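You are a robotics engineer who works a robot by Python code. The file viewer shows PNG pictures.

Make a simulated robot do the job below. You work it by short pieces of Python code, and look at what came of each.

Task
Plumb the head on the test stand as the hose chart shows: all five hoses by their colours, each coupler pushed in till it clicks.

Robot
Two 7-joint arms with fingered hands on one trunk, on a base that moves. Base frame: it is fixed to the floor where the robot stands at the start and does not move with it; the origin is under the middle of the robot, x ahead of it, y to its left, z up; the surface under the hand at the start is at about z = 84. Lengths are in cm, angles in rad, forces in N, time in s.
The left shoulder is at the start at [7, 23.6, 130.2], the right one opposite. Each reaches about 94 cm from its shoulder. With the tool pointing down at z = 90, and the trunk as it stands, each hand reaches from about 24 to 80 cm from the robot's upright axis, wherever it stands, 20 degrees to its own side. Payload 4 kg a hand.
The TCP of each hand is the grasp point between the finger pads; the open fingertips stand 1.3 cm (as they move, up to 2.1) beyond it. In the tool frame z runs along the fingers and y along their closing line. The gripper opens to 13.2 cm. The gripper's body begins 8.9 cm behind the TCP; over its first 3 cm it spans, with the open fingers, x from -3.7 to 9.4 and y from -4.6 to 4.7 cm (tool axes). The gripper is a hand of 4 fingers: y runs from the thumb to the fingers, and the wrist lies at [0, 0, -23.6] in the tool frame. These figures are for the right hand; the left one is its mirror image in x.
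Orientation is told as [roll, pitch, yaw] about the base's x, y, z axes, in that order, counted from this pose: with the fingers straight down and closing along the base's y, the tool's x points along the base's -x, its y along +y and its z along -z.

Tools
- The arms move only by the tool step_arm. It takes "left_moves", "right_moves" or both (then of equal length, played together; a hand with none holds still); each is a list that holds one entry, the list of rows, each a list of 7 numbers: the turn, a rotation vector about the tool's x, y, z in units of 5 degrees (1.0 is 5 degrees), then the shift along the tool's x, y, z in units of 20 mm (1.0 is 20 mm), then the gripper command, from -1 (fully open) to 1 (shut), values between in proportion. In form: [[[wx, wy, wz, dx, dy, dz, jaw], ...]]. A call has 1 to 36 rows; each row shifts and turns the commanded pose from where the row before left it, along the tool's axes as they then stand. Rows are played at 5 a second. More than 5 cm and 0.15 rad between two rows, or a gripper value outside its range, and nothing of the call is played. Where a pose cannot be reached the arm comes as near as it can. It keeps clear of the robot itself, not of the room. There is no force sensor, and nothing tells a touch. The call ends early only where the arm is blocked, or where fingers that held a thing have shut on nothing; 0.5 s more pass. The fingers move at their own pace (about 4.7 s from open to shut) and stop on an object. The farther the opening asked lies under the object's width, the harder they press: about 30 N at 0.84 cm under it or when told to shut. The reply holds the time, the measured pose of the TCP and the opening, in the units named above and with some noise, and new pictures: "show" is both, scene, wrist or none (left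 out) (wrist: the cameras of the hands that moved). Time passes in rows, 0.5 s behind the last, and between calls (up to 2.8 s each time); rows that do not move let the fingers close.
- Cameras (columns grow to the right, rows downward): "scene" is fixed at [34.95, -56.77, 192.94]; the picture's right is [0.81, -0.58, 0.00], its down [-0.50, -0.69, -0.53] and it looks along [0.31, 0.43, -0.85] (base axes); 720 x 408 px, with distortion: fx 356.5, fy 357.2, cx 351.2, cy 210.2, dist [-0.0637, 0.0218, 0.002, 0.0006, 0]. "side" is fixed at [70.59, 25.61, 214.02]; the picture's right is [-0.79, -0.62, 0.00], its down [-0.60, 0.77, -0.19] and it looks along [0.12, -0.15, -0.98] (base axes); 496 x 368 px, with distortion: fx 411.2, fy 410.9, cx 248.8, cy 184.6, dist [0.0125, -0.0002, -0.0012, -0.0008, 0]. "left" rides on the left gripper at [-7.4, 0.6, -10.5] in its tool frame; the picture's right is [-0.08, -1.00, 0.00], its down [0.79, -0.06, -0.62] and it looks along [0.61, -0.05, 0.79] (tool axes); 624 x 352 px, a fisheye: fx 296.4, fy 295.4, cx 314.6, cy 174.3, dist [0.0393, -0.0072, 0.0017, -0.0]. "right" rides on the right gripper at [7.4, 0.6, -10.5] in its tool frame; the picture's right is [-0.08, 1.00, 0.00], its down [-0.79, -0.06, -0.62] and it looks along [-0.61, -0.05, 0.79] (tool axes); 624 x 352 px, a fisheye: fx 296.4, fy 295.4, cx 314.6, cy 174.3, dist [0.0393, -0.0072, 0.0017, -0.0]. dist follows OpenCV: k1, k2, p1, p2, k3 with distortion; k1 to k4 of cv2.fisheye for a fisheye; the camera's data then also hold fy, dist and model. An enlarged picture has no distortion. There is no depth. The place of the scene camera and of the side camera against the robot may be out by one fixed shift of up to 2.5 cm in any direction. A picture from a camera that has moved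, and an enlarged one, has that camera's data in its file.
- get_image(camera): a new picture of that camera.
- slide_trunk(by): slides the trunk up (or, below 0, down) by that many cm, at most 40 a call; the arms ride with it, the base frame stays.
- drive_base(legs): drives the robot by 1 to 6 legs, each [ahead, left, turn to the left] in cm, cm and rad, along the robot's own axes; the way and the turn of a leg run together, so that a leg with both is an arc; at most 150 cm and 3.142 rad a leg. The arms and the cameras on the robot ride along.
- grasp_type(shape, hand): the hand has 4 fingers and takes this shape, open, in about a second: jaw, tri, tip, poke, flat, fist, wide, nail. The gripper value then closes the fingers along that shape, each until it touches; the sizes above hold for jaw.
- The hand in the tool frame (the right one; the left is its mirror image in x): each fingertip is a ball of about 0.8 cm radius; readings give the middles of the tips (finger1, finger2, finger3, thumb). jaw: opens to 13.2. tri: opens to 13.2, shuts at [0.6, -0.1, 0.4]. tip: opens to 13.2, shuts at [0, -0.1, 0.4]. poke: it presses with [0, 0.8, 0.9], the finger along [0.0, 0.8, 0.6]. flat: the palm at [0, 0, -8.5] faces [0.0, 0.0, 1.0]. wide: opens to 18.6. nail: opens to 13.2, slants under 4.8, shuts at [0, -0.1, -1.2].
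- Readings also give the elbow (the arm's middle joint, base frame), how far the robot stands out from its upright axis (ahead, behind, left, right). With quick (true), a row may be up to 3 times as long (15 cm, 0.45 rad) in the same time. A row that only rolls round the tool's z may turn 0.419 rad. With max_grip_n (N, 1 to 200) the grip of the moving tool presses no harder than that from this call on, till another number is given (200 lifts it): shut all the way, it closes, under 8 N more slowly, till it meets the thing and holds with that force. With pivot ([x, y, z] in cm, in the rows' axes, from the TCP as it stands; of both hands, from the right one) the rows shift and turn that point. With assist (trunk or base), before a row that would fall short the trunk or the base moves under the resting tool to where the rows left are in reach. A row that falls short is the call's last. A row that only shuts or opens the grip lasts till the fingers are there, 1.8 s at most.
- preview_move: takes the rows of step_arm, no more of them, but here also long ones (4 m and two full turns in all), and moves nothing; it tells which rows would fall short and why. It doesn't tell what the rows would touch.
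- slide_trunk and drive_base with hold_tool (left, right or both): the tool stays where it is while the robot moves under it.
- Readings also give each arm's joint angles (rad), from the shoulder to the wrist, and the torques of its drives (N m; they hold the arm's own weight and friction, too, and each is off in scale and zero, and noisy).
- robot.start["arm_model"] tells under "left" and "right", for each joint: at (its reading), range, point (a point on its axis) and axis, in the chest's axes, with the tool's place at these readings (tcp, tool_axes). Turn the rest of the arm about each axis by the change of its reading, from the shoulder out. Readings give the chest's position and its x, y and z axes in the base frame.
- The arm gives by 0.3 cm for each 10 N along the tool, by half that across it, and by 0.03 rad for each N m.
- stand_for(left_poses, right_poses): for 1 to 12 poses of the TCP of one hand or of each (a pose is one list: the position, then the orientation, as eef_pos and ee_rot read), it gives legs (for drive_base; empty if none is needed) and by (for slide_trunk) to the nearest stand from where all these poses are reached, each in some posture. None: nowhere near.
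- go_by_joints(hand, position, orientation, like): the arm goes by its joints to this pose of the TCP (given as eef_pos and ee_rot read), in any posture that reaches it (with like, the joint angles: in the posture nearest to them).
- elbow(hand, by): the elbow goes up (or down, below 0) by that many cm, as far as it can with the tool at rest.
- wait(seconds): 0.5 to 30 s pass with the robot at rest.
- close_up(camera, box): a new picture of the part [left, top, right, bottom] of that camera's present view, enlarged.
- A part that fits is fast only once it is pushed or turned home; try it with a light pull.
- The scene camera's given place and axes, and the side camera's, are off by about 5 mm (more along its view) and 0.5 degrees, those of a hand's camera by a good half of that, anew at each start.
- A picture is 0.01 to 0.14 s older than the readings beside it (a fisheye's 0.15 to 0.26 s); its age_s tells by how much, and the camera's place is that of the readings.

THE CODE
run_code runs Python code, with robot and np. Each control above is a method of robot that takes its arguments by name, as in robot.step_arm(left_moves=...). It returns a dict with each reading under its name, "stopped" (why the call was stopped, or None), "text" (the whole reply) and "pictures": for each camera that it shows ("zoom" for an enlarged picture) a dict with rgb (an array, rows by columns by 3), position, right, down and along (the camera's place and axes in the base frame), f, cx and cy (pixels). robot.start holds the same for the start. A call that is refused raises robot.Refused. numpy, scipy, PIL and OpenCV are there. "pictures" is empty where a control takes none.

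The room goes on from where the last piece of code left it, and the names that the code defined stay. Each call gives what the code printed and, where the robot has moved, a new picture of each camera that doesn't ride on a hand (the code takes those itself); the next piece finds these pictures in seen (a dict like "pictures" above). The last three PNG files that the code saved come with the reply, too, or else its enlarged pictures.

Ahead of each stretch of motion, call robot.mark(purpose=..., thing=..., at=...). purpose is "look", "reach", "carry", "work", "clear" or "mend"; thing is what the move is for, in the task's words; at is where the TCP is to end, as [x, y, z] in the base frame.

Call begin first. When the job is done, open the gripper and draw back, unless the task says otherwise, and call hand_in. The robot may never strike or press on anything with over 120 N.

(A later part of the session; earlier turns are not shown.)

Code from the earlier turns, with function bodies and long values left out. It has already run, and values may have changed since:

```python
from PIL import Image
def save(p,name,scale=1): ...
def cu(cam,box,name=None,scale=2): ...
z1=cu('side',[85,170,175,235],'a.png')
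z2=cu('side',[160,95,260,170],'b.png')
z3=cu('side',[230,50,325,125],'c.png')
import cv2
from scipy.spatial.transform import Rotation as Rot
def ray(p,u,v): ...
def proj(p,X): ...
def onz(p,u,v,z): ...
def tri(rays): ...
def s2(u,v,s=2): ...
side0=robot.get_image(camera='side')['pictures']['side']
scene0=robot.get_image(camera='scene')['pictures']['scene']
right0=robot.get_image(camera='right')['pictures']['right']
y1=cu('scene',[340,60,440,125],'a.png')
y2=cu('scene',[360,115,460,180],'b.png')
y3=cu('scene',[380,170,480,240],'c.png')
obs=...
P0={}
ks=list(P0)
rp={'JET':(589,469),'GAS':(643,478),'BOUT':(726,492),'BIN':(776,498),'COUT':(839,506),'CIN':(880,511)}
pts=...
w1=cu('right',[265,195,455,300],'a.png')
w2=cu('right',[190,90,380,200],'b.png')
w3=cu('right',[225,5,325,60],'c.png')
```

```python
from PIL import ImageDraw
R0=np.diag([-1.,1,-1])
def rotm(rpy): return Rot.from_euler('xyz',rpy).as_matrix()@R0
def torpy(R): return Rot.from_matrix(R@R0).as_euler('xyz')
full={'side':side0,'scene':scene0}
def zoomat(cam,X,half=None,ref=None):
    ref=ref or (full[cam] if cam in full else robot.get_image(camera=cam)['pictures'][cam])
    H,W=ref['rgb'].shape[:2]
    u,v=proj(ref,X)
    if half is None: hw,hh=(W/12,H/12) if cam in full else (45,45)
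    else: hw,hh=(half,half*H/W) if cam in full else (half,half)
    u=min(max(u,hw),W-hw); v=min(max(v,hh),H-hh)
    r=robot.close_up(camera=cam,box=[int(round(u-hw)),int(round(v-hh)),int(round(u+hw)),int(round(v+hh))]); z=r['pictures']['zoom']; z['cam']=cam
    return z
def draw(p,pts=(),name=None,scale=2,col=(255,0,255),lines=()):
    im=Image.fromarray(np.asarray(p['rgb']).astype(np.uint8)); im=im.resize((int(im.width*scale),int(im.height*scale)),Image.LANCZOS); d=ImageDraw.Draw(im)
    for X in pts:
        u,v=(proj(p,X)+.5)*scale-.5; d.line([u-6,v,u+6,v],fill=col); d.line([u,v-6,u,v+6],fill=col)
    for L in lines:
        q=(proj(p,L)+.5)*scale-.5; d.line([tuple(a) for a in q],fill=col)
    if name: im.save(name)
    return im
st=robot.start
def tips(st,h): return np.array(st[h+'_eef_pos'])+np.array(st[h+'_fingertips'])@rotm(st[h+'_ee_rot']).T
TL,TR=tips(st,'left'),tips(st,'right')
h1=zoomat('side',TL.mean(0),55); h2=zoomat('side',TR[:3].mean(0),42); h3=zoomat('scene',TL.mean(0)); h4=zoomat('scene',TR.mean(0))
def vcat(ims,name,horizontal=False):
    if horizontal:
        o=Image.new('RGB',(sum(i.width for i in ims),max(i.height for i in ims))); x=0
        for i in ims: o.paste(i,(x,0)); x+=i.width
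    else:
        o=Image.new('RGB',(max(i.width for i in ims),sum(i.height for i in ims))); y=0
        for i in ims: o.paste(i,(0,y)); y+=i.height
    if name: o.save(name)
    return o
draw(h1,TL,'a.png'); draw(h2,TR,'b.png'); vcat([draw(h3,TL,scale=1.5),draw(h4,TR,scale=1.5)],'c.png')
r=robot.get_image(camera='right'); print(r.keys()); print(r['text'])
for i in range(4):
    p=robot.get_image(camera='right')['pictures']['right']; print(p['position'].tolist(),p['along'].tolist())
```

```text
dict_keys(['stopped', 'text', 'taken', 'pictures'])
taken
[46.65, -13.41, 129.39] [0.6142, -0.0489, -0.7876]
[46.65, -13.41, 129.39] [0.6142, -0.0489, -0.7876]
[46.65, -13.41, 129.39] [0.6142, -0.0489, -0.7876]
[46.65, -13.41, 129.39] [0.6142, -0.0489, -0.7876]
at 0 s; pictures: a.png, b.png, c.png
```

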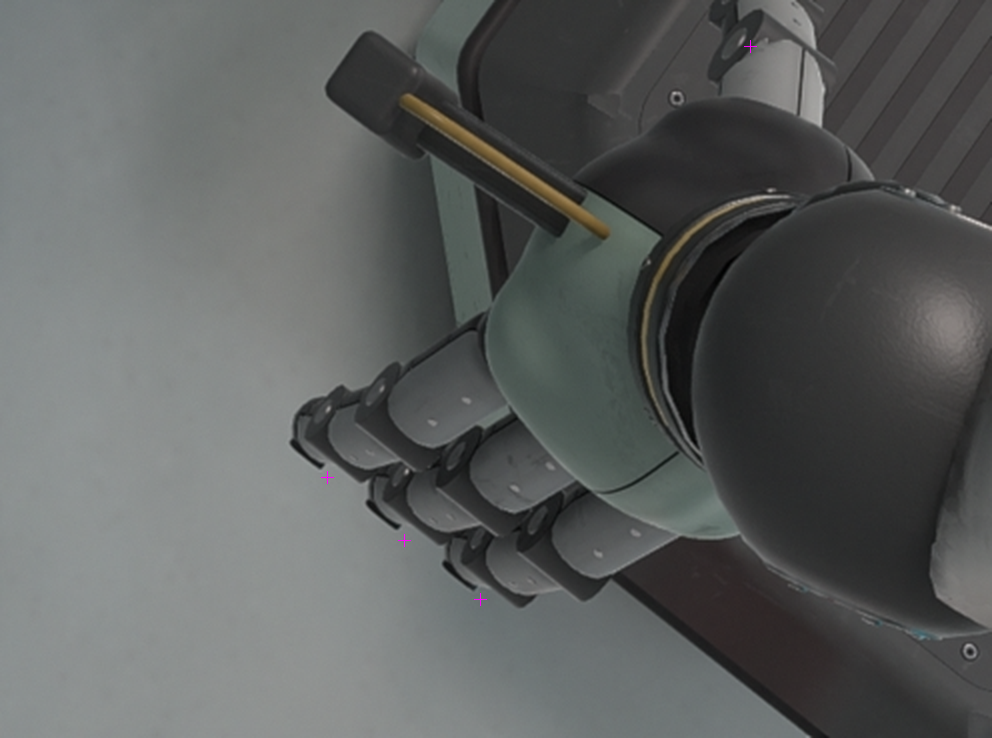

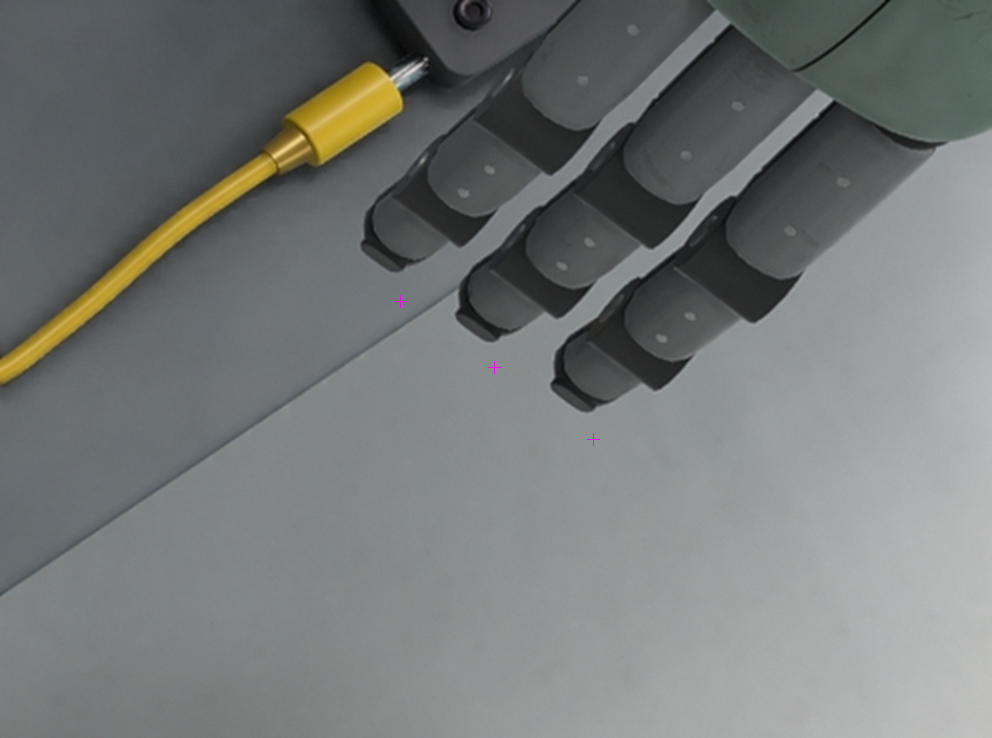

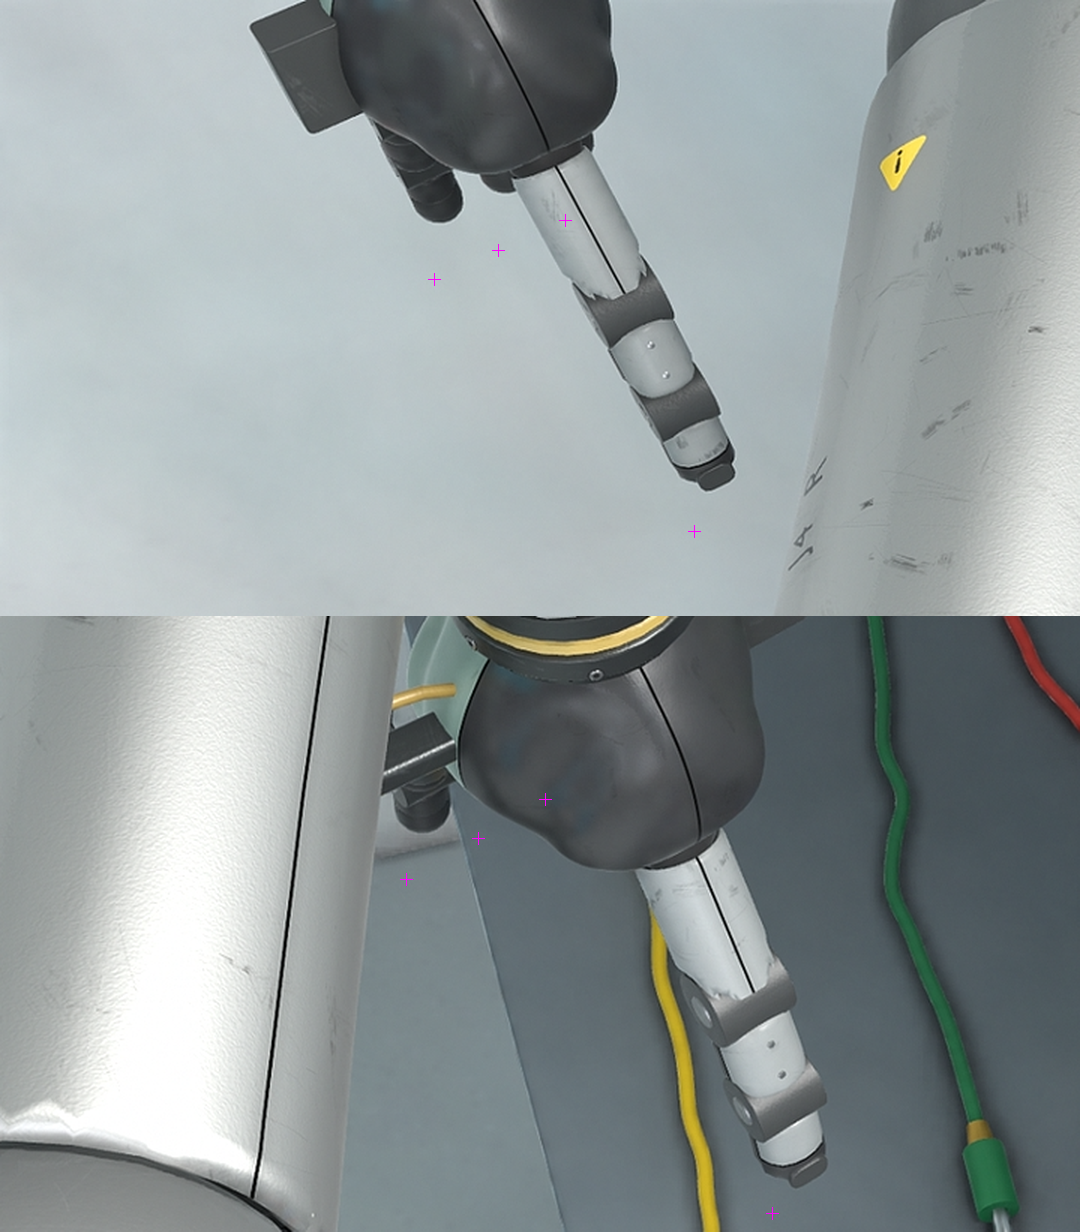

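```python
from scipy import ndimage as ndi
def cmask(rgb,col):
    a=cv2.GaussianBlur(np.asarray(rgb).astype(np.float32),(0,0),0.8); r,g,b=a[...,0],a[...,1],a[...,2]; s=r+g+b+1e-3
    if col=='red': return (r/s>0.47)&(s>60)
    if col=='blue': return (b/s>0.48)&(g/s<0.33)&(s>50)
    if col=='green': return (g/s>0.44)&(g>b*1.2)&(g>r*1.3)&(s>45)
    if col=='yel': return (b/s<0.2)&(g/s>0.38)&(s>120)
    if col=='white': return (s>300)&(abs(r-b)/s<0.06)
    if col=='brass': return (b/s<0.27)&(r>g)&(g/s>0.33)
def bodyc(z,X,col,rad=0.55,win=3.5):
    dist=(np.array(X)-z['position'])@z['along']; k=z['f']/dist
    m=cmask(z['rgb'],col).astype(np.uint8); n=int(2*rad*k)|1
    o=cv2.morphologyEx(m,cv2.MORPH_OPEN,cv2.getStructuringElement(cv2.MORPH_ELLIPSE,(n,n)))
    lab,N=ndi.label(o); u,v=proj(z,X)
    if N==0: return None
    cs=np.array(ndi.center_of_mass(o,lab,range(1,N+1)))[:,::-1]; i=np.argmin(np.hypot(*(cs-[u,v]).T))
    return cs[i]
def crop(z,c,h=50,scale=3,marks=()):
    im=Image.fromarray(np.asarray(z['rgb']).astype(np.uint8)); l,t=int(c[0])-h,int(c[1])-h
    im=im.crop((l,t,l+2*h,t+2*h)).resize((2*h*scale,2*h*scale),Image.LANCZOS); d=ImageDraw.Draw(im)
    for m in marks:
        u,v=(m[0]-l+.5)*scale-.5,(m[1]-t+.5)*scale-.5; d.line([u-5,v,u+5,v],fill=(255,0,255)); d.line([u,v-5,u,v+5],fill=(255,0,255))
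    return im
CZ={}; rows=[[],[],[],[]]
names=['whiteL','whiteR','blueL','blueR','redL','redR','greenL','greenR','yelL','yelR']
for i,k in enumerate(names):
    X=onz(side0,*s2(*pts[k],2.5),89)
    for j,cam in enumerate(('side','scene')):
        z=zoomat(cam,X); c=bodyc(z,X,k[:-1]); CZ[k,cam]=(z,c)
        rows[j*2+i//5].append(crop(z,c if c is not None else proj(z,X),marks=[c] if c is not None else []))
vcat([vcat(r,None,True) for r in rows],'a.png')
```

```text
at 0 s; pictures: a.png
```

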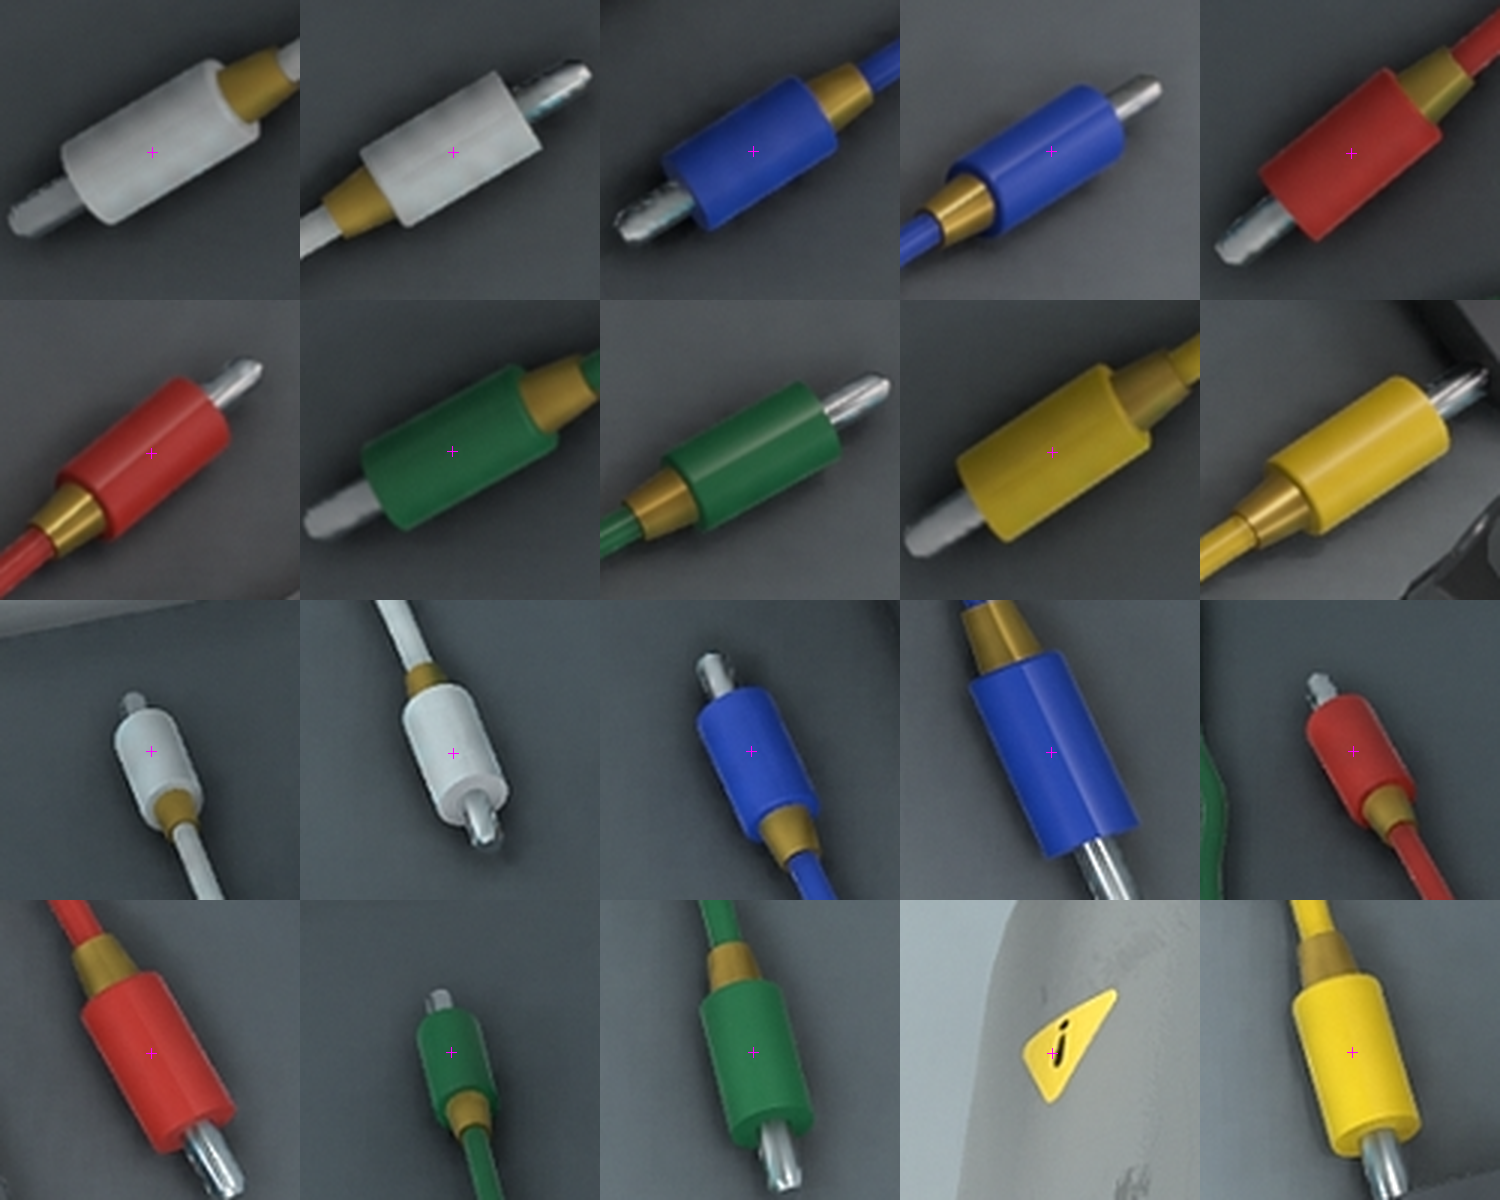

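```python
from scipy.optimize import least_squares
for z in (z1,z2,z3,h1,h2): z['cam']='side'
for z in (y1,y2,y3,h3,h4): z['cam']='scene'
for z in (w1,w2,w3): z['cam']='right'
OB=[]  # (picture,name,u,v,sigma px)
for k,o in obs.items():
    if o:
        for p,u,v in o: OB.append((p,k,*s2(u,v),0.7))
man={'side':dict(zip(names,[(160,141),(451,149),(750,152),(1036,160),(1350,154),(143,459),(459,447),(752,456),(1053,453),(1357,455)])),
'scene':dict(zip(names,[(158,770),(455,755),(758,765),(1054,754),(1360,762),(158,1062),(457,1068),(756,1062),None,(1356,1065)]))}
for cam in man:
    for k,m in man[cam].items():
        if m is None: continue
        z,c=CZ[k,cam]; u=int(c[0])-50+(m[0]%300+.5)/3-.5; v=int(c[1])-50+(m[1]%300+.5)/3-.5; OB.append((z,k,u,v,0.8))
for k,(u,v) in {'JET':(190,505),'GAS':(354,533),'BOUT':(602,574),'BIN':(760,601),'COUT':(965,636),'CIN':(1107,660),'blueL':(567,357)}.items(): OB.append((w1,k,*s2(u,v),0.7))
for k,(u,v) in {'JET':(705,1203),'GAS':(877,1232),'blueL':(1101,1048),'redR':(208,728),'greenR':(979,421)}.items(): OB.append((w2,k,*s2(u,v),0.7))
OB.append((w3,'yelR',*s2(679,666),1.))
known={}
for i,(u,v) in enumerate([(323,431),(397,493),(474,555)]): OB.append((h1,'L%d'%i,*s2(u,v),3)); known['L%d'%i]=TL[i]
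for i,(u,v) in zip((2,1,0),[(400,228),(494,296),(591,366)]): OB.append((h2,'R%d'%i,*s2(u,v),3)); known['R%d'%i]=TR[i]
known['L3']=TL[3]; known['R3']=TR[3]
OB+= [(h3,'L2',*s2(437,197,1.5),3),(h3,'L3',*s2(704,456,1.5),4),(h4,'R0',*s2(421,187,1.5),3),(h4,'R3',*s2(793,530,1.5),4)]
ports=list(P0)
def corr(p,dt,dr):
    q=dict(p); M=Rot.from_rotvec(dr).as_matrix(); q['position']=np.array(p['position'])+dt
    for a in ('right','down','along'): q[a]=M@np.array(p[a])
    return q
free=ports+names
X0=np.r_[np.zeros(21),np.concatenate([P0[k][:2] if k in P0 else onz(side0,*s2(*pts[k],2.5),88)[:2] for k in free]),92,85]
def unpack(x):
    C={'side':(x[0:3]+x[3:6],x[6:9]),'scene':(x[0:3]+x[9:12],x[12:15]),'right':(x[15:18],x[18:21])}
    P=dict(known)
    for i,k in enumerate(free): P[k]=np.r_[x[21+2*i:23+2*i],x[-2] if k in ports else x[-1]]
    return C,P
def res(x):
    C,P=unpack(x); r=[]
    for p,k,u,v,s in OB: r+=list((proj(corr(p,*C[p['cam']]),P[k])-[u,v])/s)
    r+=list(x[0:3]/2)+list(x[3:6]/.6)+list(x[6:9]/.009)+list(x[9:12]/.6)+list(x[12:15]/.009)+list(x[15:18]/.3)+list(x[18:21]/.005)
    return np.array(r)
sol=least_squares(res,X0); C,P=unpack(sol.x); r=res(sol.x)
print(np.abs(r).max(),np.sqrt((r**2).mean())); print(r[-21:])
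for c in C: print(c,C[c][0],np.degrees(C[c][1]))
A=np.array([P[k] for k in ports]); uu=np.linalg.svd(A-A.mean(0))[2][0]; uu*=np.sign(uu[1]); yawB=np.arctan2(-uu[0],uu[1]); print('yaw',np.degrees(yawB))
RB=Rot.from_euler('z',yawB).as_matrix()
for k in free: print(k,P[k],RB.T@P[k])
cov=np.linalg.inv(sol.jac.T@sol.jac); print(np.sqrt(np.diag(cov))[[21,22,39,40,-2,-1]])
sd=corr(side0,*C['side'])
for k in ('cornerFL','cornerBL','edgeF','jig1','jig2'): print(k,RB.T@onz(sd,*s2(*pts[k],2.5),P['redL'][2]-.85))
```

```text
Traceback (most recent call last):
  File "code9", line 14, in <module>
    z,c=CZ[k,cam]; u=int(c[0])-50+(m[0]%300+.5)/3-.5; v=int(c[1])-50+(m[1]%300+.5)/3-.5; OB.append((z,k,u,v,0.8))
                         ~^^^
TypeError: 'NoneType' object is not subscriptable
at 0 s; pictures: none, as the robot has not moved
```

```python
print([k for k in CZ if CZ[k][1] is None])
OB=[]
for k,o in obs.items():
    if o:
        for p,u,v in o: OB.append((p,k,*s2(u,v),0.7))
for cam in man:
    for k,m in man[cam].items():
        if m is None: continue
        z,c=CZ[k,cam]
        if c is None: c=proj(z,onz(side0,*s2(*pts[k],2.5),89))
        u=int(c[0])-50+(m[0]%300+.5)/3-.5; v=int(c[1])-50+(m[1]%300+.5)/3-.5; OB.append((z,k,u,v,0.8))
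for k,(u,v) in {'JET':(190,505),'GAS':(354,533),'BOUT':(602,574),'BIN':(760,601),'COUT':(965,636),'CIN':(1107,660),'blueL':(567,357)}.items(): OB.append((w1,k,*s2(u,v),0.7))
for k,(u,v) in {'JET':(705,1203),'GAS':(877,1232),'blueL':(1101,1048),'redR':(208,728),'greenR':(979,421)}.items(): OB.append((w2,k,*s2(u,v),0.7))
OB.append((w3,'yelR',*s2(679,666),1.))
known={}
for i,(u,v) in enumerate([(323,431),(397,493),(474,555)]): OB.append((h1,'L%d'%i,*s2(u,v),3)); known['L%d'%i]=TL[i]
for i,(u,v) in zip((2,1,0),[(400,228),(494,296),(591,366)]): OB.append((h2,'R%d'%i,*s2(u,v),3)); known['R%d'%i]=TR[i]
known['L3']=TL[3]; known['R3']=TR[3]
OB+= [(h3,'L2',*s2(437,197,1.5),3),(h3,'L3',*s2(704,456,1.5),4),(h4,'R0',*s2(421,187,1.5),3),(h4,'R3',*s2(793,530,1.5),4)]
ports=list(P0)
def corr(p,dt,dr):
    q=dict(p); M=Rot.from_rotvec(dr).as_matrix(); q['position']=np.array(p['position'])+dt
    for a in ('right','down','along'): q[a]=M@np.array(p[a])
    return q
free=ports+names
X0=np.r_[np.zeros(21),np.concatenate([P0[k][:2] if k in P0 else onz(side0,*s2(*pts[k],2.5),88)[:2] for k in free]),92,85]
def unpack(x):
    C={'side':(x[0:3]+x[3:6],x[6:9]),'scene':(x[0:3]+x[9:12],x[12:15]),'right':(x[15:18],x[18:21])}
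    P=dict(known)
    for i,k in enumerate(free): P[k]=np.r_[x[21+2*i:23+2*i],x[-2] if k in ports else x[-1]]
    return C,P
def res(x):
    C,P=unpack(x); r=[]
    for p,k,u,v,s in OB: r+=list((proj(corr(p,*C[p['cam']]),P[k])-[u,v])/s)
    r+=list(x[0:3]/2)+list(x[3:6]/.6)+list(x[6:9]/.009)+list(x[9:12]/.6)+list(x[12:15]/.009)+list(x[15:18]/.3)+list(x[18:21]/.005)
    return np.array(r)
sol=least_squares(res,X0); C,P=unpack(sol.x); r=res(sol.x)
print(np.abs(r).max(),np.sqrt((r**2).mean())); print(r[-21:])
for c in C: print(c,C[c][0],np.degrees(C[c][1]))
A=np.array([P[k] for k in ports]); uu=np.linalg.svd(A-A.mean(0))[2][0]; uu*=np.sign(uu[1]); yawB=np.arctan2(-uu[0],uu[1]); print('yaw',np.degrees(yawB))
RB=Rot.from_euler('z',yawB).as_matrix()
for k in free: print(k,P[k],RB.T@P[k])
cov=np.linalg.inv(sol.jac.T@sol.jac); print(np.sqrt(np.diag(cov))[[21,22,39,40,-2,-1]])
sd=corr(side0,*C['side'])
for k in ('cornerFL','cornerBL','edgeF','jig1','jig2'): print(k,RB.T@onz(sd,*s2(*pts[k],2.5),P['redL'][2]-.85))
```

```text
[('greenR', 'side'), ('yelR', 'side')]
1.440537696794471 0.3389836737243021
[-0.29  0.09 -0.64 -0.09 -0.21  0.4   0.84  0.44 -0.19  0.    0.24 -0.59 -1.23  0.49  0.52  0.27 -0.39 -0.05 -0.14 -0.91  0.03]
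side [-0.63  0.04 -1.03] [ 0.43  0.23 -0.1 ]
scene [-0.57  0.32 -1.63] [-0.63  0.25  0.27]
right [ 0.08 -0.12 -0.01] [-0.04 -0.26  0.01]
yaw -18.950010701001524
COLD [114.42  42.37  90.68] [94.46 77.23 90.68]
WARM [112.49  36.71  90.68] [94.47 71.25 90.68]
ARGON [110.56  31.06  90.68] [94.48 65.28 90.68]
AIR [108.6   25.38  90.68] [94.47 59.27 90.68]
CIN [103.87  11.6   90.68] [94.47 44.7  90.68]
COUT [101.99   6.12  90.68] [94.48 38.91 90.68]
BIN [99.36 -1.52 90.68] [94.47 30.83 90.68]
BOUT [97.41 -7.2  90.68] [94.47 24.82 90.68]
GAS [ 94.47 -15.78  90.68] [94.47 15.75 90.68]
JET [ 92.59 -21.25  90.68] [94.47  9.97 90.68]
whiteL [111.74  50.41  85.02] [89.31 83.96 85.02]
whiteR [98.88 16.36 85.02] [88.21 47.58 85.02]
blueL [92.27 -7.86 85.02] [89.82 22.52 85.02]
blueR [ 73.54 -63.13  85.02] [ 90.05 -35.82  85.02]
redL [90.94 32.31 85.02] [75.52 60.1  85.02]
redR [ 76.63 -34.51  85.02] [83.69 -7.75 85.02]
greenL [96.25 53.31 85.02] [73.72 81.68 85.02]
greenR [ 68.51 -11.34  85.02] [68.48 11.52 85.02]
yelL [77.65 46.85 85.02] [58.23 69.52 85.02]
yelR [ 54.83 -19.71  85.02] [58.26 -0.84 85.02]
[0.23 0.18 0.15 0.14 0.17 0.18]
cornerFL [53.14 90.88 84.17]
cornerBL [112.4   91.76  84.17]
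edgeF [51.91  1.59 84.17]
jig1 [80.09 -4.86 84.17]
jig2 [57.83 -4.04 84.17]
at 0 s; pictures: none, as the robot has not moved
```

```python
robot.mark(purpose='reach',thing='white hose coupler',at=[float(a) for a in P['whiteR']])
r=robot.grasp_type(shape='tip',hand='left'); print(r['text'])
st=r
TL=tips(st,'left')
def fz(cam,X,half=None):
    z=zoomat(cam,X,half,ref=corr(full[cam],*C[cam])); q=corr(z,*C[cam]); q['raw']=z; return q
a=fz('side',TL.mean(0),70); b=fz('scene',TL.mean(0),70); draw(a,TL,'a.png'); draw(b,TL,'b.png',1.5)
p=robot.get_image(camera='left')['pictures']['left']; draw(p,TL,'c.png'); print(p['position'],p['along'].tolist())
```

```text
time: 0.9
left_eef_pos: [44.07, 20.45, 118.16]
left_ee_rot: [0.001, 0.002, 0.0]
left_width: 13.2
left_shape: tip
left_fingertips: [[-2.29, 9.88, -0.95], [0.02, 7.41, 0.52], [2.24, 9.88, -0.91], [0.0, -7.61, 0.24]]
left_joint angles: [2.365, 0.733, -1.934, 2.087, -1.463, 0.59, -1.862]
left_joint torques: [13.67, -3.62, 8.37, -3.83, 0.12, -0.16, -0.24]
left_elbow: [27.11, 44.71, 149.28]
right_eef_pos: [54.24, -14.1, 118.83]
right_ee_rot: [-0.001, 0.003, 0.0]
right_width: 13.21
right_shape: jaw
right_fingertips: [[2.35, 7.41, 0.48], [-0.04, 7.43, 0.49], [-2.3, 7.47, 0.47], [0.0, -7.57, 0.34]]
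right_joint angles: [2.246, 0.419, -1.963, 1.616, -1.463, 0.602, 1.108]
right_joint torques: [19.81, -0.57, 6.68, -6.46, 0.02, 0.09, -0.05]
right_elbow: [33.78, -35.02, 149.68]
trunk travel left (down, up): [-78.1, 15.9]
robot x, y, heading: [-0.29, 0.29, 0.002]
stands out: [59.5, 28.8, 52.3, 42.8]
chest position: [0.39, 0.08, 130.2]
chest axes: [[1.0, 0.0, -0.0035], [0.0, 1.0, -0.0004], [0.0035, 0.0004, 1.0]]
[ 51.44  20.99 128.66] [-0.6156, -0.048, -0.7865]
at 1 s; pictures: scene, side, a.png, b.png, c.png
```

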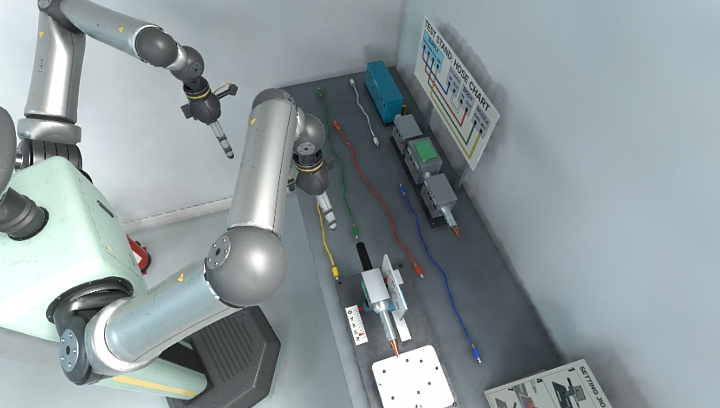

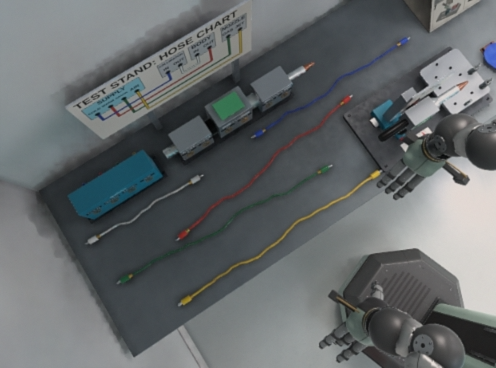

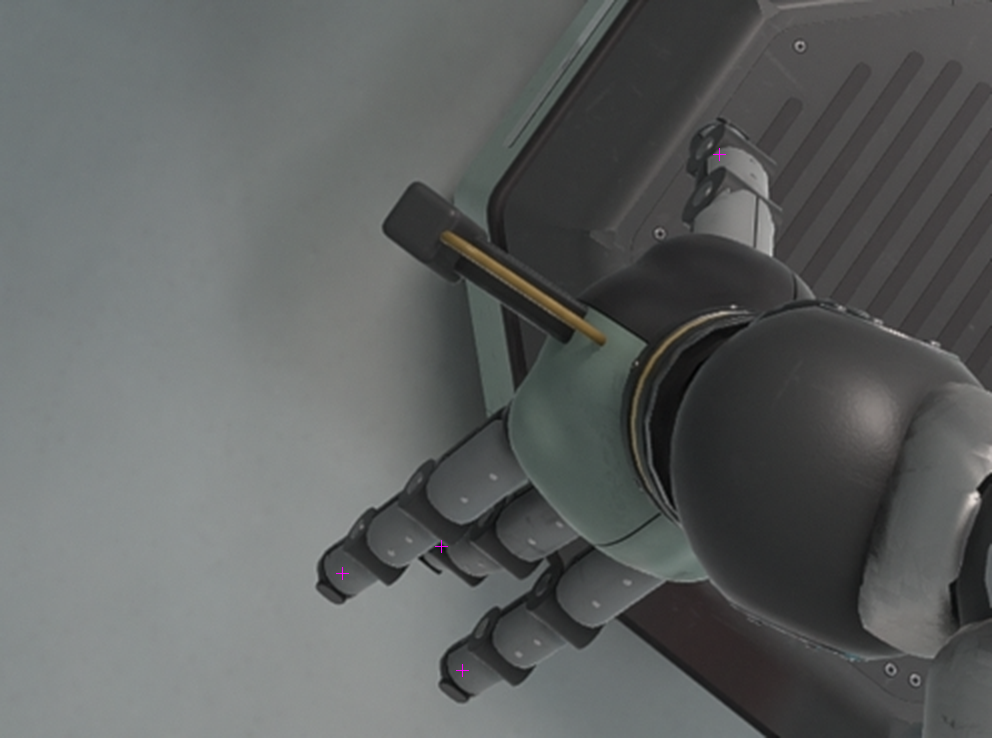

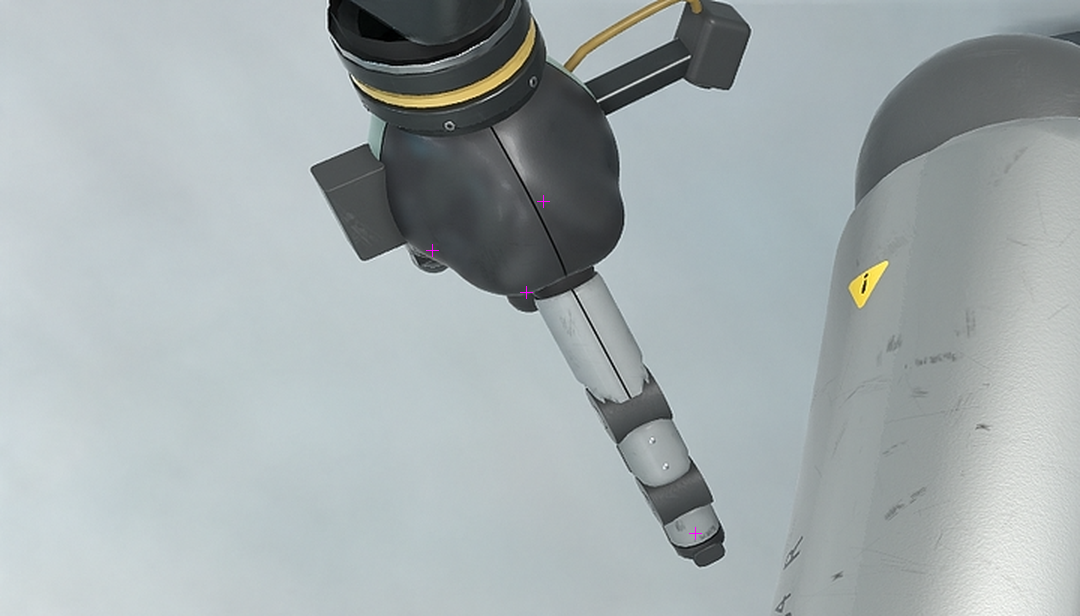

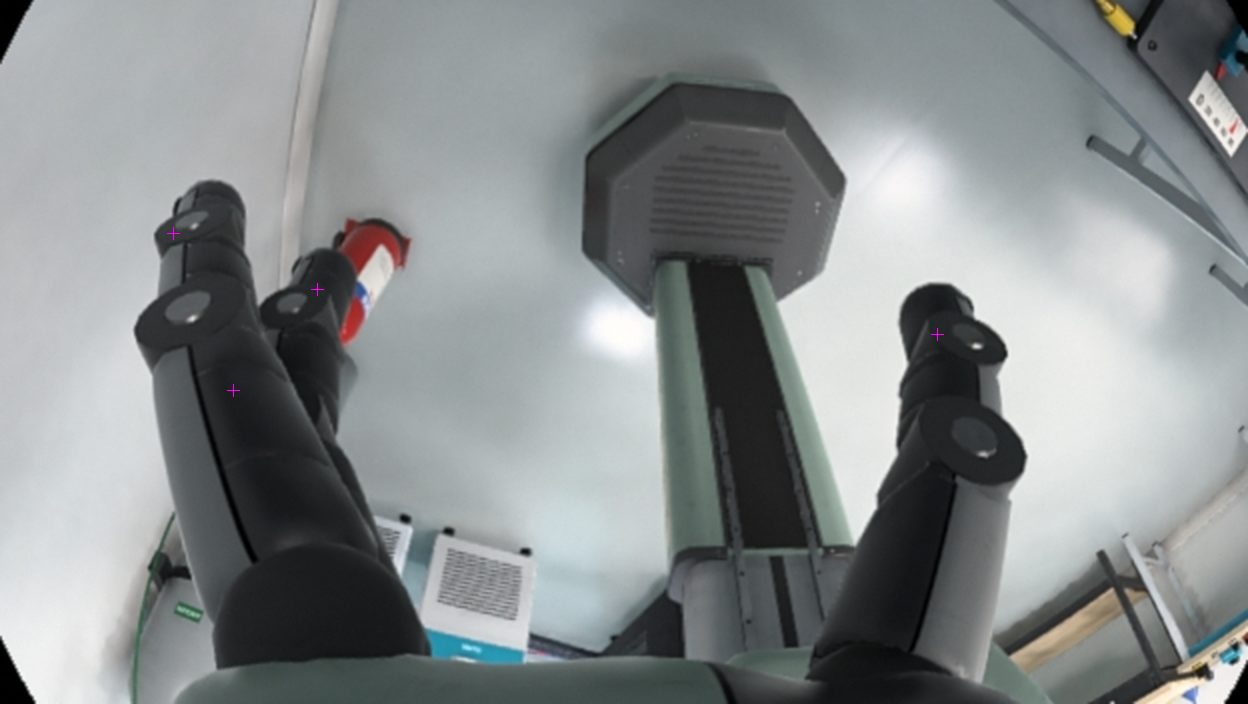

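```python
B=lambda X: RB.T@np.array(X,float)
W=lambda X: RB@np.array(X,float)
left0=p
sd=corr(side0,*C['side']); sc=corr(scene0,*C['scene'])
print('legs',B(onz(left0,*s2(1093,143),0)),B(onz(left0,*s2(1213,270),0)),B(onz(w3,*s2(955,105),0)),B(onz(right0,*s2(962,114),0)))
print('wall',B(onz(sd,*s2(466,818,2.5),0)),B(onz(sd,*s2(524,918,2.5),0)),B(onz(left0,*s2(313,155),0)),B(onz(left0,*s2(338,5),0)),B(onz(right0,*s2(1065,10),0)))
print('base',[onz(left0,*s2(u,v),20) for u,v in [(672,84),(782,93),(846,180),(828,266),(586,157),(583,252)]])
a=fz('side',W([68,-12,90]),62); b=fz('scene',W([68,-12,90]),95); draw(a,[],'a.png'); draw(b,[],'b.png',2); JA,JB=a,b
z=cu('left',[500,0,624,170],'c.png',1.5)
r=robot.preview_move(left_moves=[[[0,0,0,-2,0,0,0]]]); print(r)
```

```text
legs [ 61.07 -88.13   0.  ] [  61.42 -175.38    0.  ] [57.3  -1.04  0.  ] [58.03 86.21  0.  ]
wall [47.5  91.17  0.  ] [25.47 91.45  0.  ] [-26.22  90.62   0.  ] [11.08 91.69  0.  ] [ 22.68 101.32   0.  ]
base [array([27.86, 11.45, 20.  ]), array([28.59, -8.99, 20.  ]), array([ 12.92, -25.61,  20.  ]), array([ -7.3 , -26.88,  20.  ]), array([12.33, 26.27, 20.  ]), array([-8.64, 26.04, 20.  ])]
{'stopped': None, 'text': 'every row is in reach\nleft fingertips at the last pose, as now bent (base frame): [[50.2, 30.4, 119.1], [47.9, 27.8, 117.7], [45.6, 30.4, 119.1], [47.9, 12.8, 117.9]]', 'every row is in reach': '', 'left fingertips at the last pose, as now bent (base frame)': [[50.2, 30.4, 119.1], [47.9, 27.8, 117.7], [45.6, 30.4, 119.1], [47.9, 12.8, 117.9]], 'pictures': {}}
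at 1 s; pictures: scene, side, a.png, b.png, c.png
```

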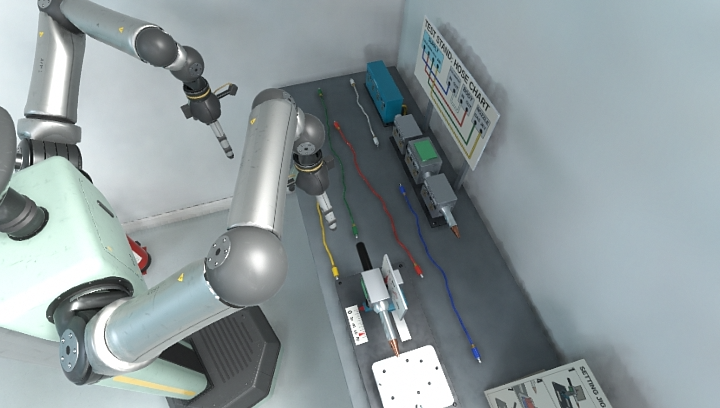

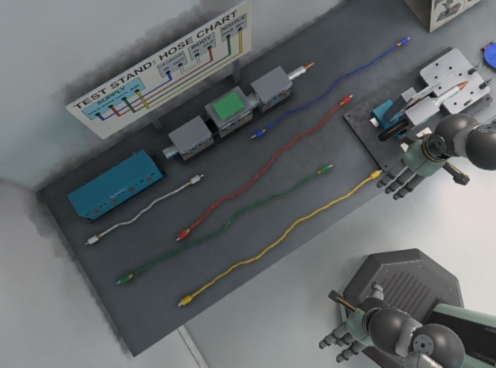

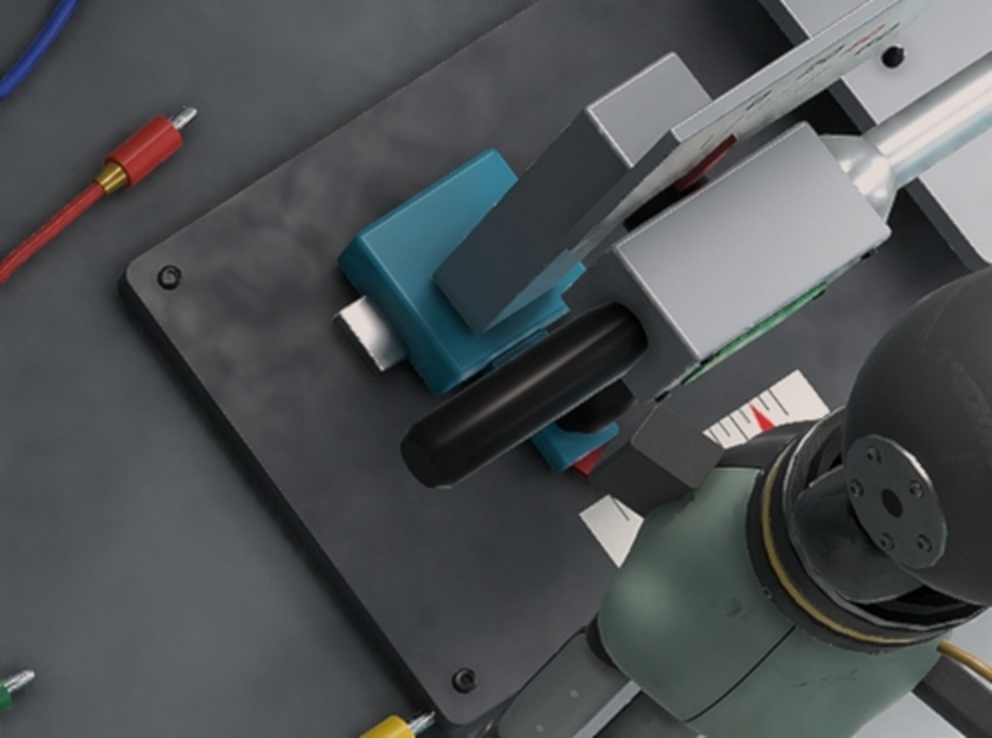

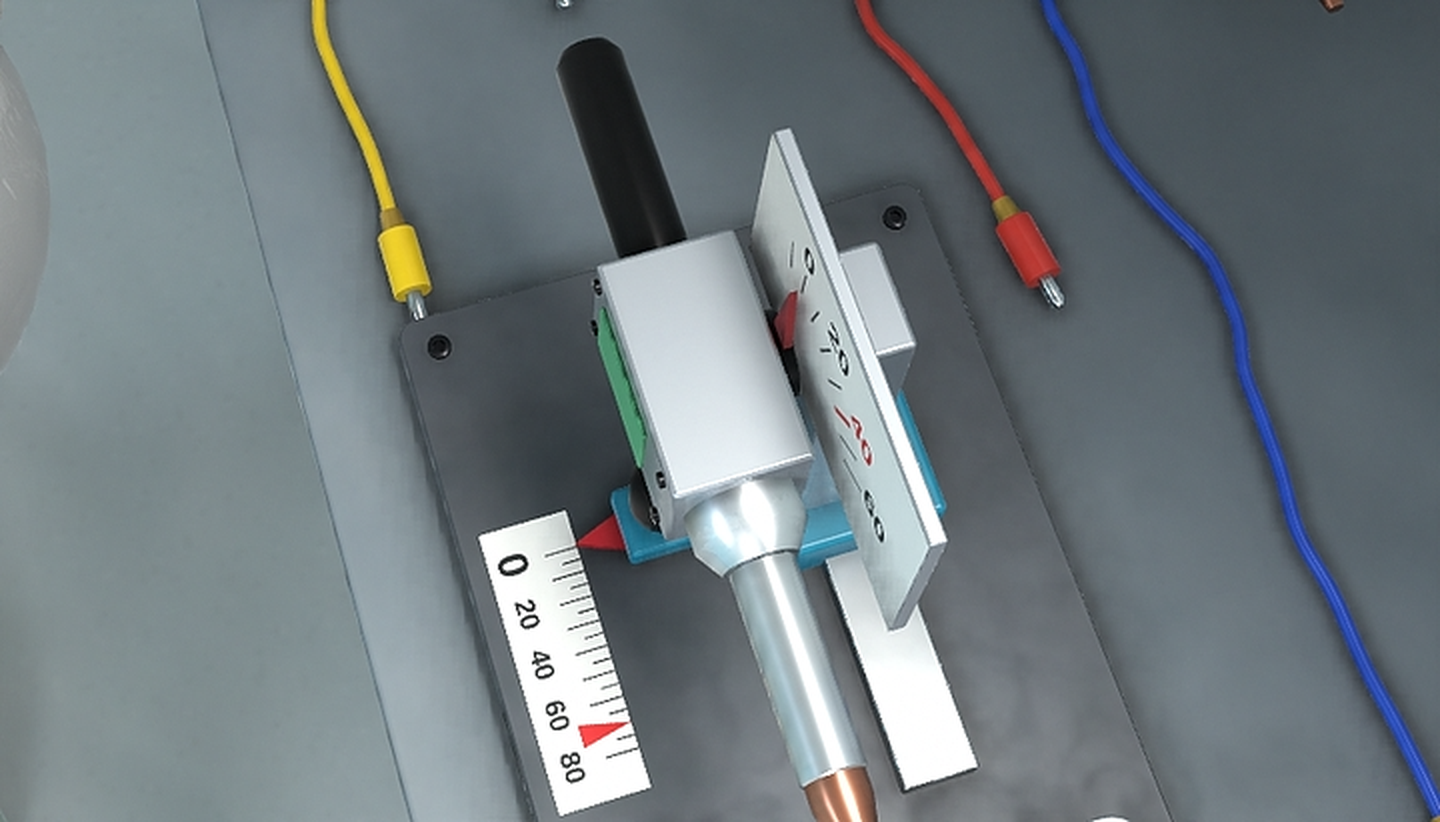

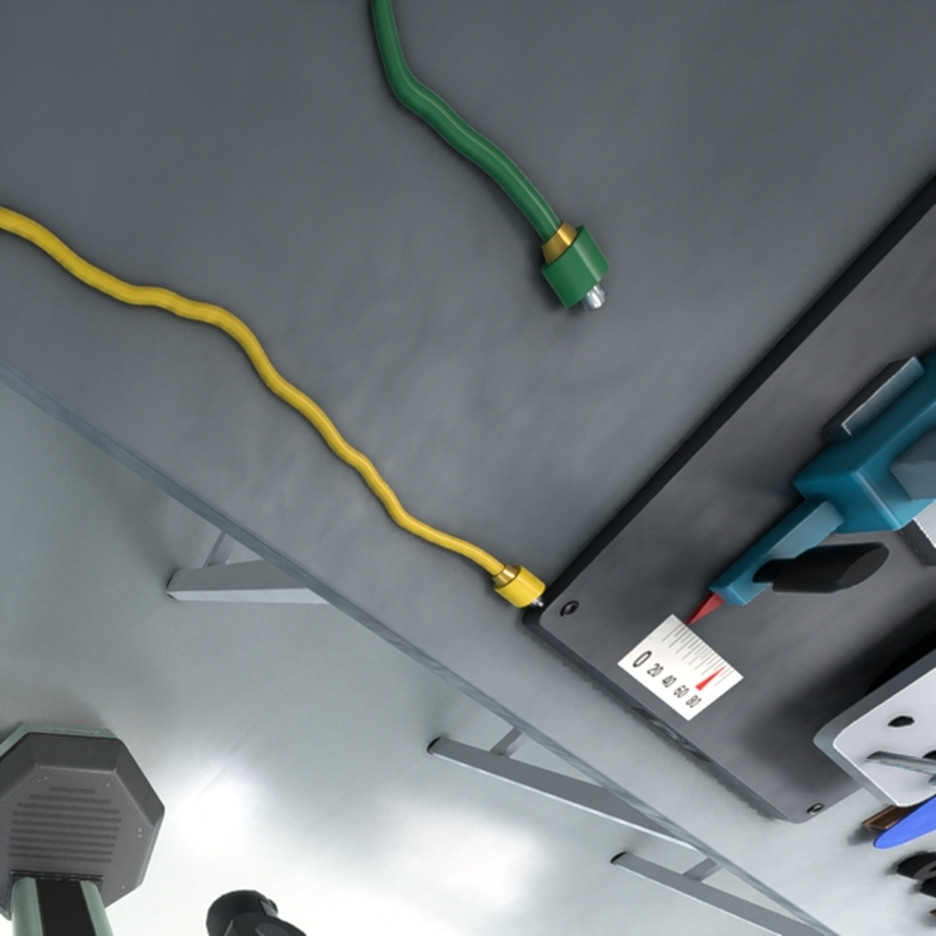

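```python
def tb(*rs):
    X,e=tri(list(rs)); return B(X),e
print('handle',tb(ray(JA,*s2(420,455)),ray(JB,*s2(585,60))))
print('scale top',tb(ray(JA,*s2(675,132)),ray(JB,*s2(783,130))))
print('block',tb(ray(JA,*s2(697,358)),ray(JB,*s2(598,265))))
print('plate bolt',tb(ray(JA,*s2(170,277)),ray(JB,*s2(895,215))),tb(ray(JA,*s2(464,680)),ray(JB,*s2(439,346))))
cs=lambda z: corr(z,*C[z['cam']])
print('body top',tb(ray(cs(z2),*s2(908,108)),ray(cs(y2),*s2(860,655))),'coll top',tb(ray(cs(z2),*s2(506,378)),ray(cs(y2),*s2(655,300))))
def ond(p,u,v,d):
    o,dd=ray(p,u,v); o,dd=B(o),B(dd); return o+dd*(d-o[0])/dd[0]
print('supply top',ond(cs(y1),*s2(678,530),94.47),ond(cs(y1),*s2(433,45),94.47),'plate',B(onz(cs(z3),*s2(665,451),84.8)),B(onz(cs(z1),*s2(62,600),84.8)),B(onz(cs(z1),*s2(912,72),84.8)))
AM=robot.start['arm_model']
def fk(h,q):
    m=AM[h]; Rm=np.eye(3); t=np.zeros(3); ps=[]; ax=[]
    for i in range(7):
        p=np.array(m['point'][i]); a=np.array(m['axis'][i]); a=a/np.linalg.norm(a)
        ps.append(Rm@p+t); ax.append(Rm@a)
        th=q[i]-m['at'][i]; K=np.array([[0,-a[2],a[1]],[a[2],0,-a[0]],[-a[1],a[0],0]]); Ri=np.eye(3)+np.sin(th)*K+(1-np.cos(th))*K@K
        t=t+Rm@(p-Ri@p); Rm=Rm@Ri
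    return Rm@np.array(m['tcp'])+t, Rm@np.array(m['tool_axes']).T, np.array(ps), np.array(ax)
def ik(h,pos,Rm,q0,it=60,mid=0.0):
    q=np.array(q0,float); lo,hi=np.array(AM[h]['range']).T
    for k in range(it):
        p,Rc,ps,ax=fk(h,q); e=np.r_[(pos-p)/30,Rot.from_matrix(Rm@Rc.T).as_rotvec()]
        if np.linalg.norm(e)<3e-4 and (k>3 or not mid): break
        J=np.r_[np.cross(ax,p-ps).T/30,ax.T]; act=np.ones(7)
        for _ in range(3):
            Ja=J*act; Jp=Ja.T@np.linalg.inv(Ja@Ja.T+1e-3*np.eye(6)); dq=Jp@e
            if mid and k<3: dq+=act*((np.eye(7)-Jp@Ja)@(act*mid*((lo+hi)/2-q)/(hi-lo)))
            bad=((q<=lo+1e-6)&(dq<0))|((q>=hi-1e-6)&(dq>0))
            if not bad.any(): break
            act[bad]=0
        dq*=min(1,0.3/max(np.abs(dq).max(),1e-9)); q=np.clip(q+dq,lo,hi)
    return q,np.linalg.norm(e),ps
# tool orientation in bench axes: coupler tip heading psi (0 = into the ports), lean th, roll ph (+ raises the idle fingers), cam front/behind
def toolR(h,psi,th,ph=0,front=True,pitch=0):
    flip=(h=='left')!=front
    base=R0 if not flip else Rot.from_euler('z',np.pi).as_matrix()@R0
    sg=-1 if flip else 1
    return Rot.from_euler('ZYX',[psi,-pitch,sg*ph],degrees=True).as_matrix()@Rot.from_euler('y',-th,degrees=True).as_matrix()@base
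rng=np.random.default_rng(0)
def sols(h,pos,Rm,stand,n=14):
    Rs=Rot.from_euler('z',stand[3],degrees=True).as_matrix(); lo,hi=np.array(AM[h]['range']).T; out=[]
    for i in range(n):
        q,e,ps=ik(h,Rs.T@(np.array(pos)-stand[:3]),Rs.T@Rm,AM[h]['at'] if i==0 else np.clip(np.array(AM[h]['at'])*[.7,1,.6,.8,.5,0,0]+rng.normal(size=7)*[.6,.4,.7,.3,.4,.5,1.8],lo,hi),it=40)
        if e<2e-3: out.append((q,Rs@ps[3]+stand[:3]))
    return out
import time
t=time.time()
stand=np.array([30,32,130.2,0])
for h,k,pos,psi in [('left','whiteL',B(P['whiteL']),90),('left','blueL',B(P['blueL']),90),('left','greenL',B(P['greenL']),90),('left','yelL',B(P['yelL']),90),('left','COLD',B(P['COLD'])-[2,0,0],0),('left','COUT',B(P['COUT'])-[2,0,0],0),('right','whiteR',B(P['whiteR']),-90),('right','greenR',B(P['greenR']),-90),('right','yelR',B(P['yelR']),-90),('right','redR',B(P['redR']),-90),('right','CIN',B(P['CIN'])-[2,0,0],0),('right','JET',B(P['JET'])-[2,0,0],0)]:
  for fr in (True,):
    S=sols(h,pos,toolR(h,psi,42,5,fr),stand); S.sort(key=lambda s:s[1][2])
    print(h,k,fr,len(S)); 
    for s in S[:1]+S[-1:]: print('    ',*s)
print(time.time()-t)
```

```text
handle (array([ 65.67,  -1.85, 102.35]), [0.17, 0.17])
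scale top (array([ 69.24, -10.65, 112.55]), [0.06, 0.06])
block (array([ 63.2 , -10.61, 105.11]), [0.03, 0.03])
plate bolt (array([78.55, -5.06, 86.08]), [0.01, 0.01]) (array([58.62, -5.08, 85.94]), [0.02, 0.02])
body top (array([94.79, 21.92, 97.51]), [0.04, 0.04]) coll top (array([94.7 , 36.41, 96.17]), [0.02, 0.02])
supply top [94.47 55.39 96.98] [94.47 80.05 96.91] plate [94.11  5.47 84.8 ] [94.14 82.25 84.8 ] [94.03 54.35 84.8 ]
left whiteL True 11
     [ 0.59  0.56 -0.6   1.16  0.31 -1.73  3.  ] [ 55.6   72.36 106.42]
     [ 1.52  0.35 -2.57  0.89 -1.22  0.01 -0.94] [ 69.54  65.93 125.95]
left blueL True 0
left greenL True 14
     [ 0.44 -0.34  0.56  1.64  1.46 -0.4   0.95] [ 53.18  45.43 101.32]
     [ 1.68  0.61 -2.57  1.67 -1.32 -0.29 -0.49] [ 66.08  74.03 131.06]
left yelL True 10
     [ 1.58  0.36 -2.54  2.18 -1.46 -0.28  0.28] [ 69.7   66.08 128.04]
     [ 1.59  0.34 -2.57  2.18 -1.43 -0.27  0.28] [ 69.93  65.4  128.52]
left COLD True 13
     [ 0.34 -0.08  0.77  1.72 -0.63 -1.29  1.38] [50.47 54.99 98.3 ]
     [ 1.81  1.17 -2.44  1.75 -0.28 -0.41 -2.79] [ 51.96  86.75 131.59]
left COUT True 14
     [ 0.37  0.04 -0.79  1.68  1.14 -1.27  1.16] [51.15 54.65 98.61]
     [ 1.9  -0.08 -2.57  1.74 -0.73 -0.53 -1.4 ] [ 70.03  51.17 138.98]
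right whiteR True 0
right greenR True 12
     [ 1.6  -0.08 -2.39  1.71 -1.47  0.13  0.12] [ 71.06  13.26 129.04]
     [ 1.71 -0.2  -2.55  1.75 -1.25  0.25  0.18] [ 70.24  17.15 132.36]
right yelR True 11
     [ 1.56  0.22 -2.49  2.16 -1.47 -0.17  0.37] [ 70.87   2.78 127.64]
     [ 1.62  0.14 -2.57  2.17 -1.36 -0.13  0.38] [ 71.26   5.15 129.38]
right redR True 12
     [ 1.54  0.33 -2.34  1.24 -1.46 -0.15 -0.61] [ 70.06  -0.69 126.98]
     [ 1.62  0.23 -2.57  1.3  -1.31  0.02 -0.53] [ 70.82   1.98 129.43]
right CIN True 14
     [ 0.81 -0.06 -1.2   1.32 -0.29 -1.46  3.  ] [ 62.49  13.42 107.47]
     [ 1.65 -0.4  -2.26  1.17 -1.05 -0.4  -1.51] [ 67.64  24.2  130.73]
right JET True 14
     [ 0.13  0.25 -0.27  1.91  0.05 -1.29  1.83] [44.18  0.6  97.1 ]
     [ 1.88  0.47 -2.57  1.89 -0.53 -0.69 -1.93] [ 67.61  -5.71 137.48]
0.6675732135772705
at 1 s; pictures: none, as the robot has not moved
```

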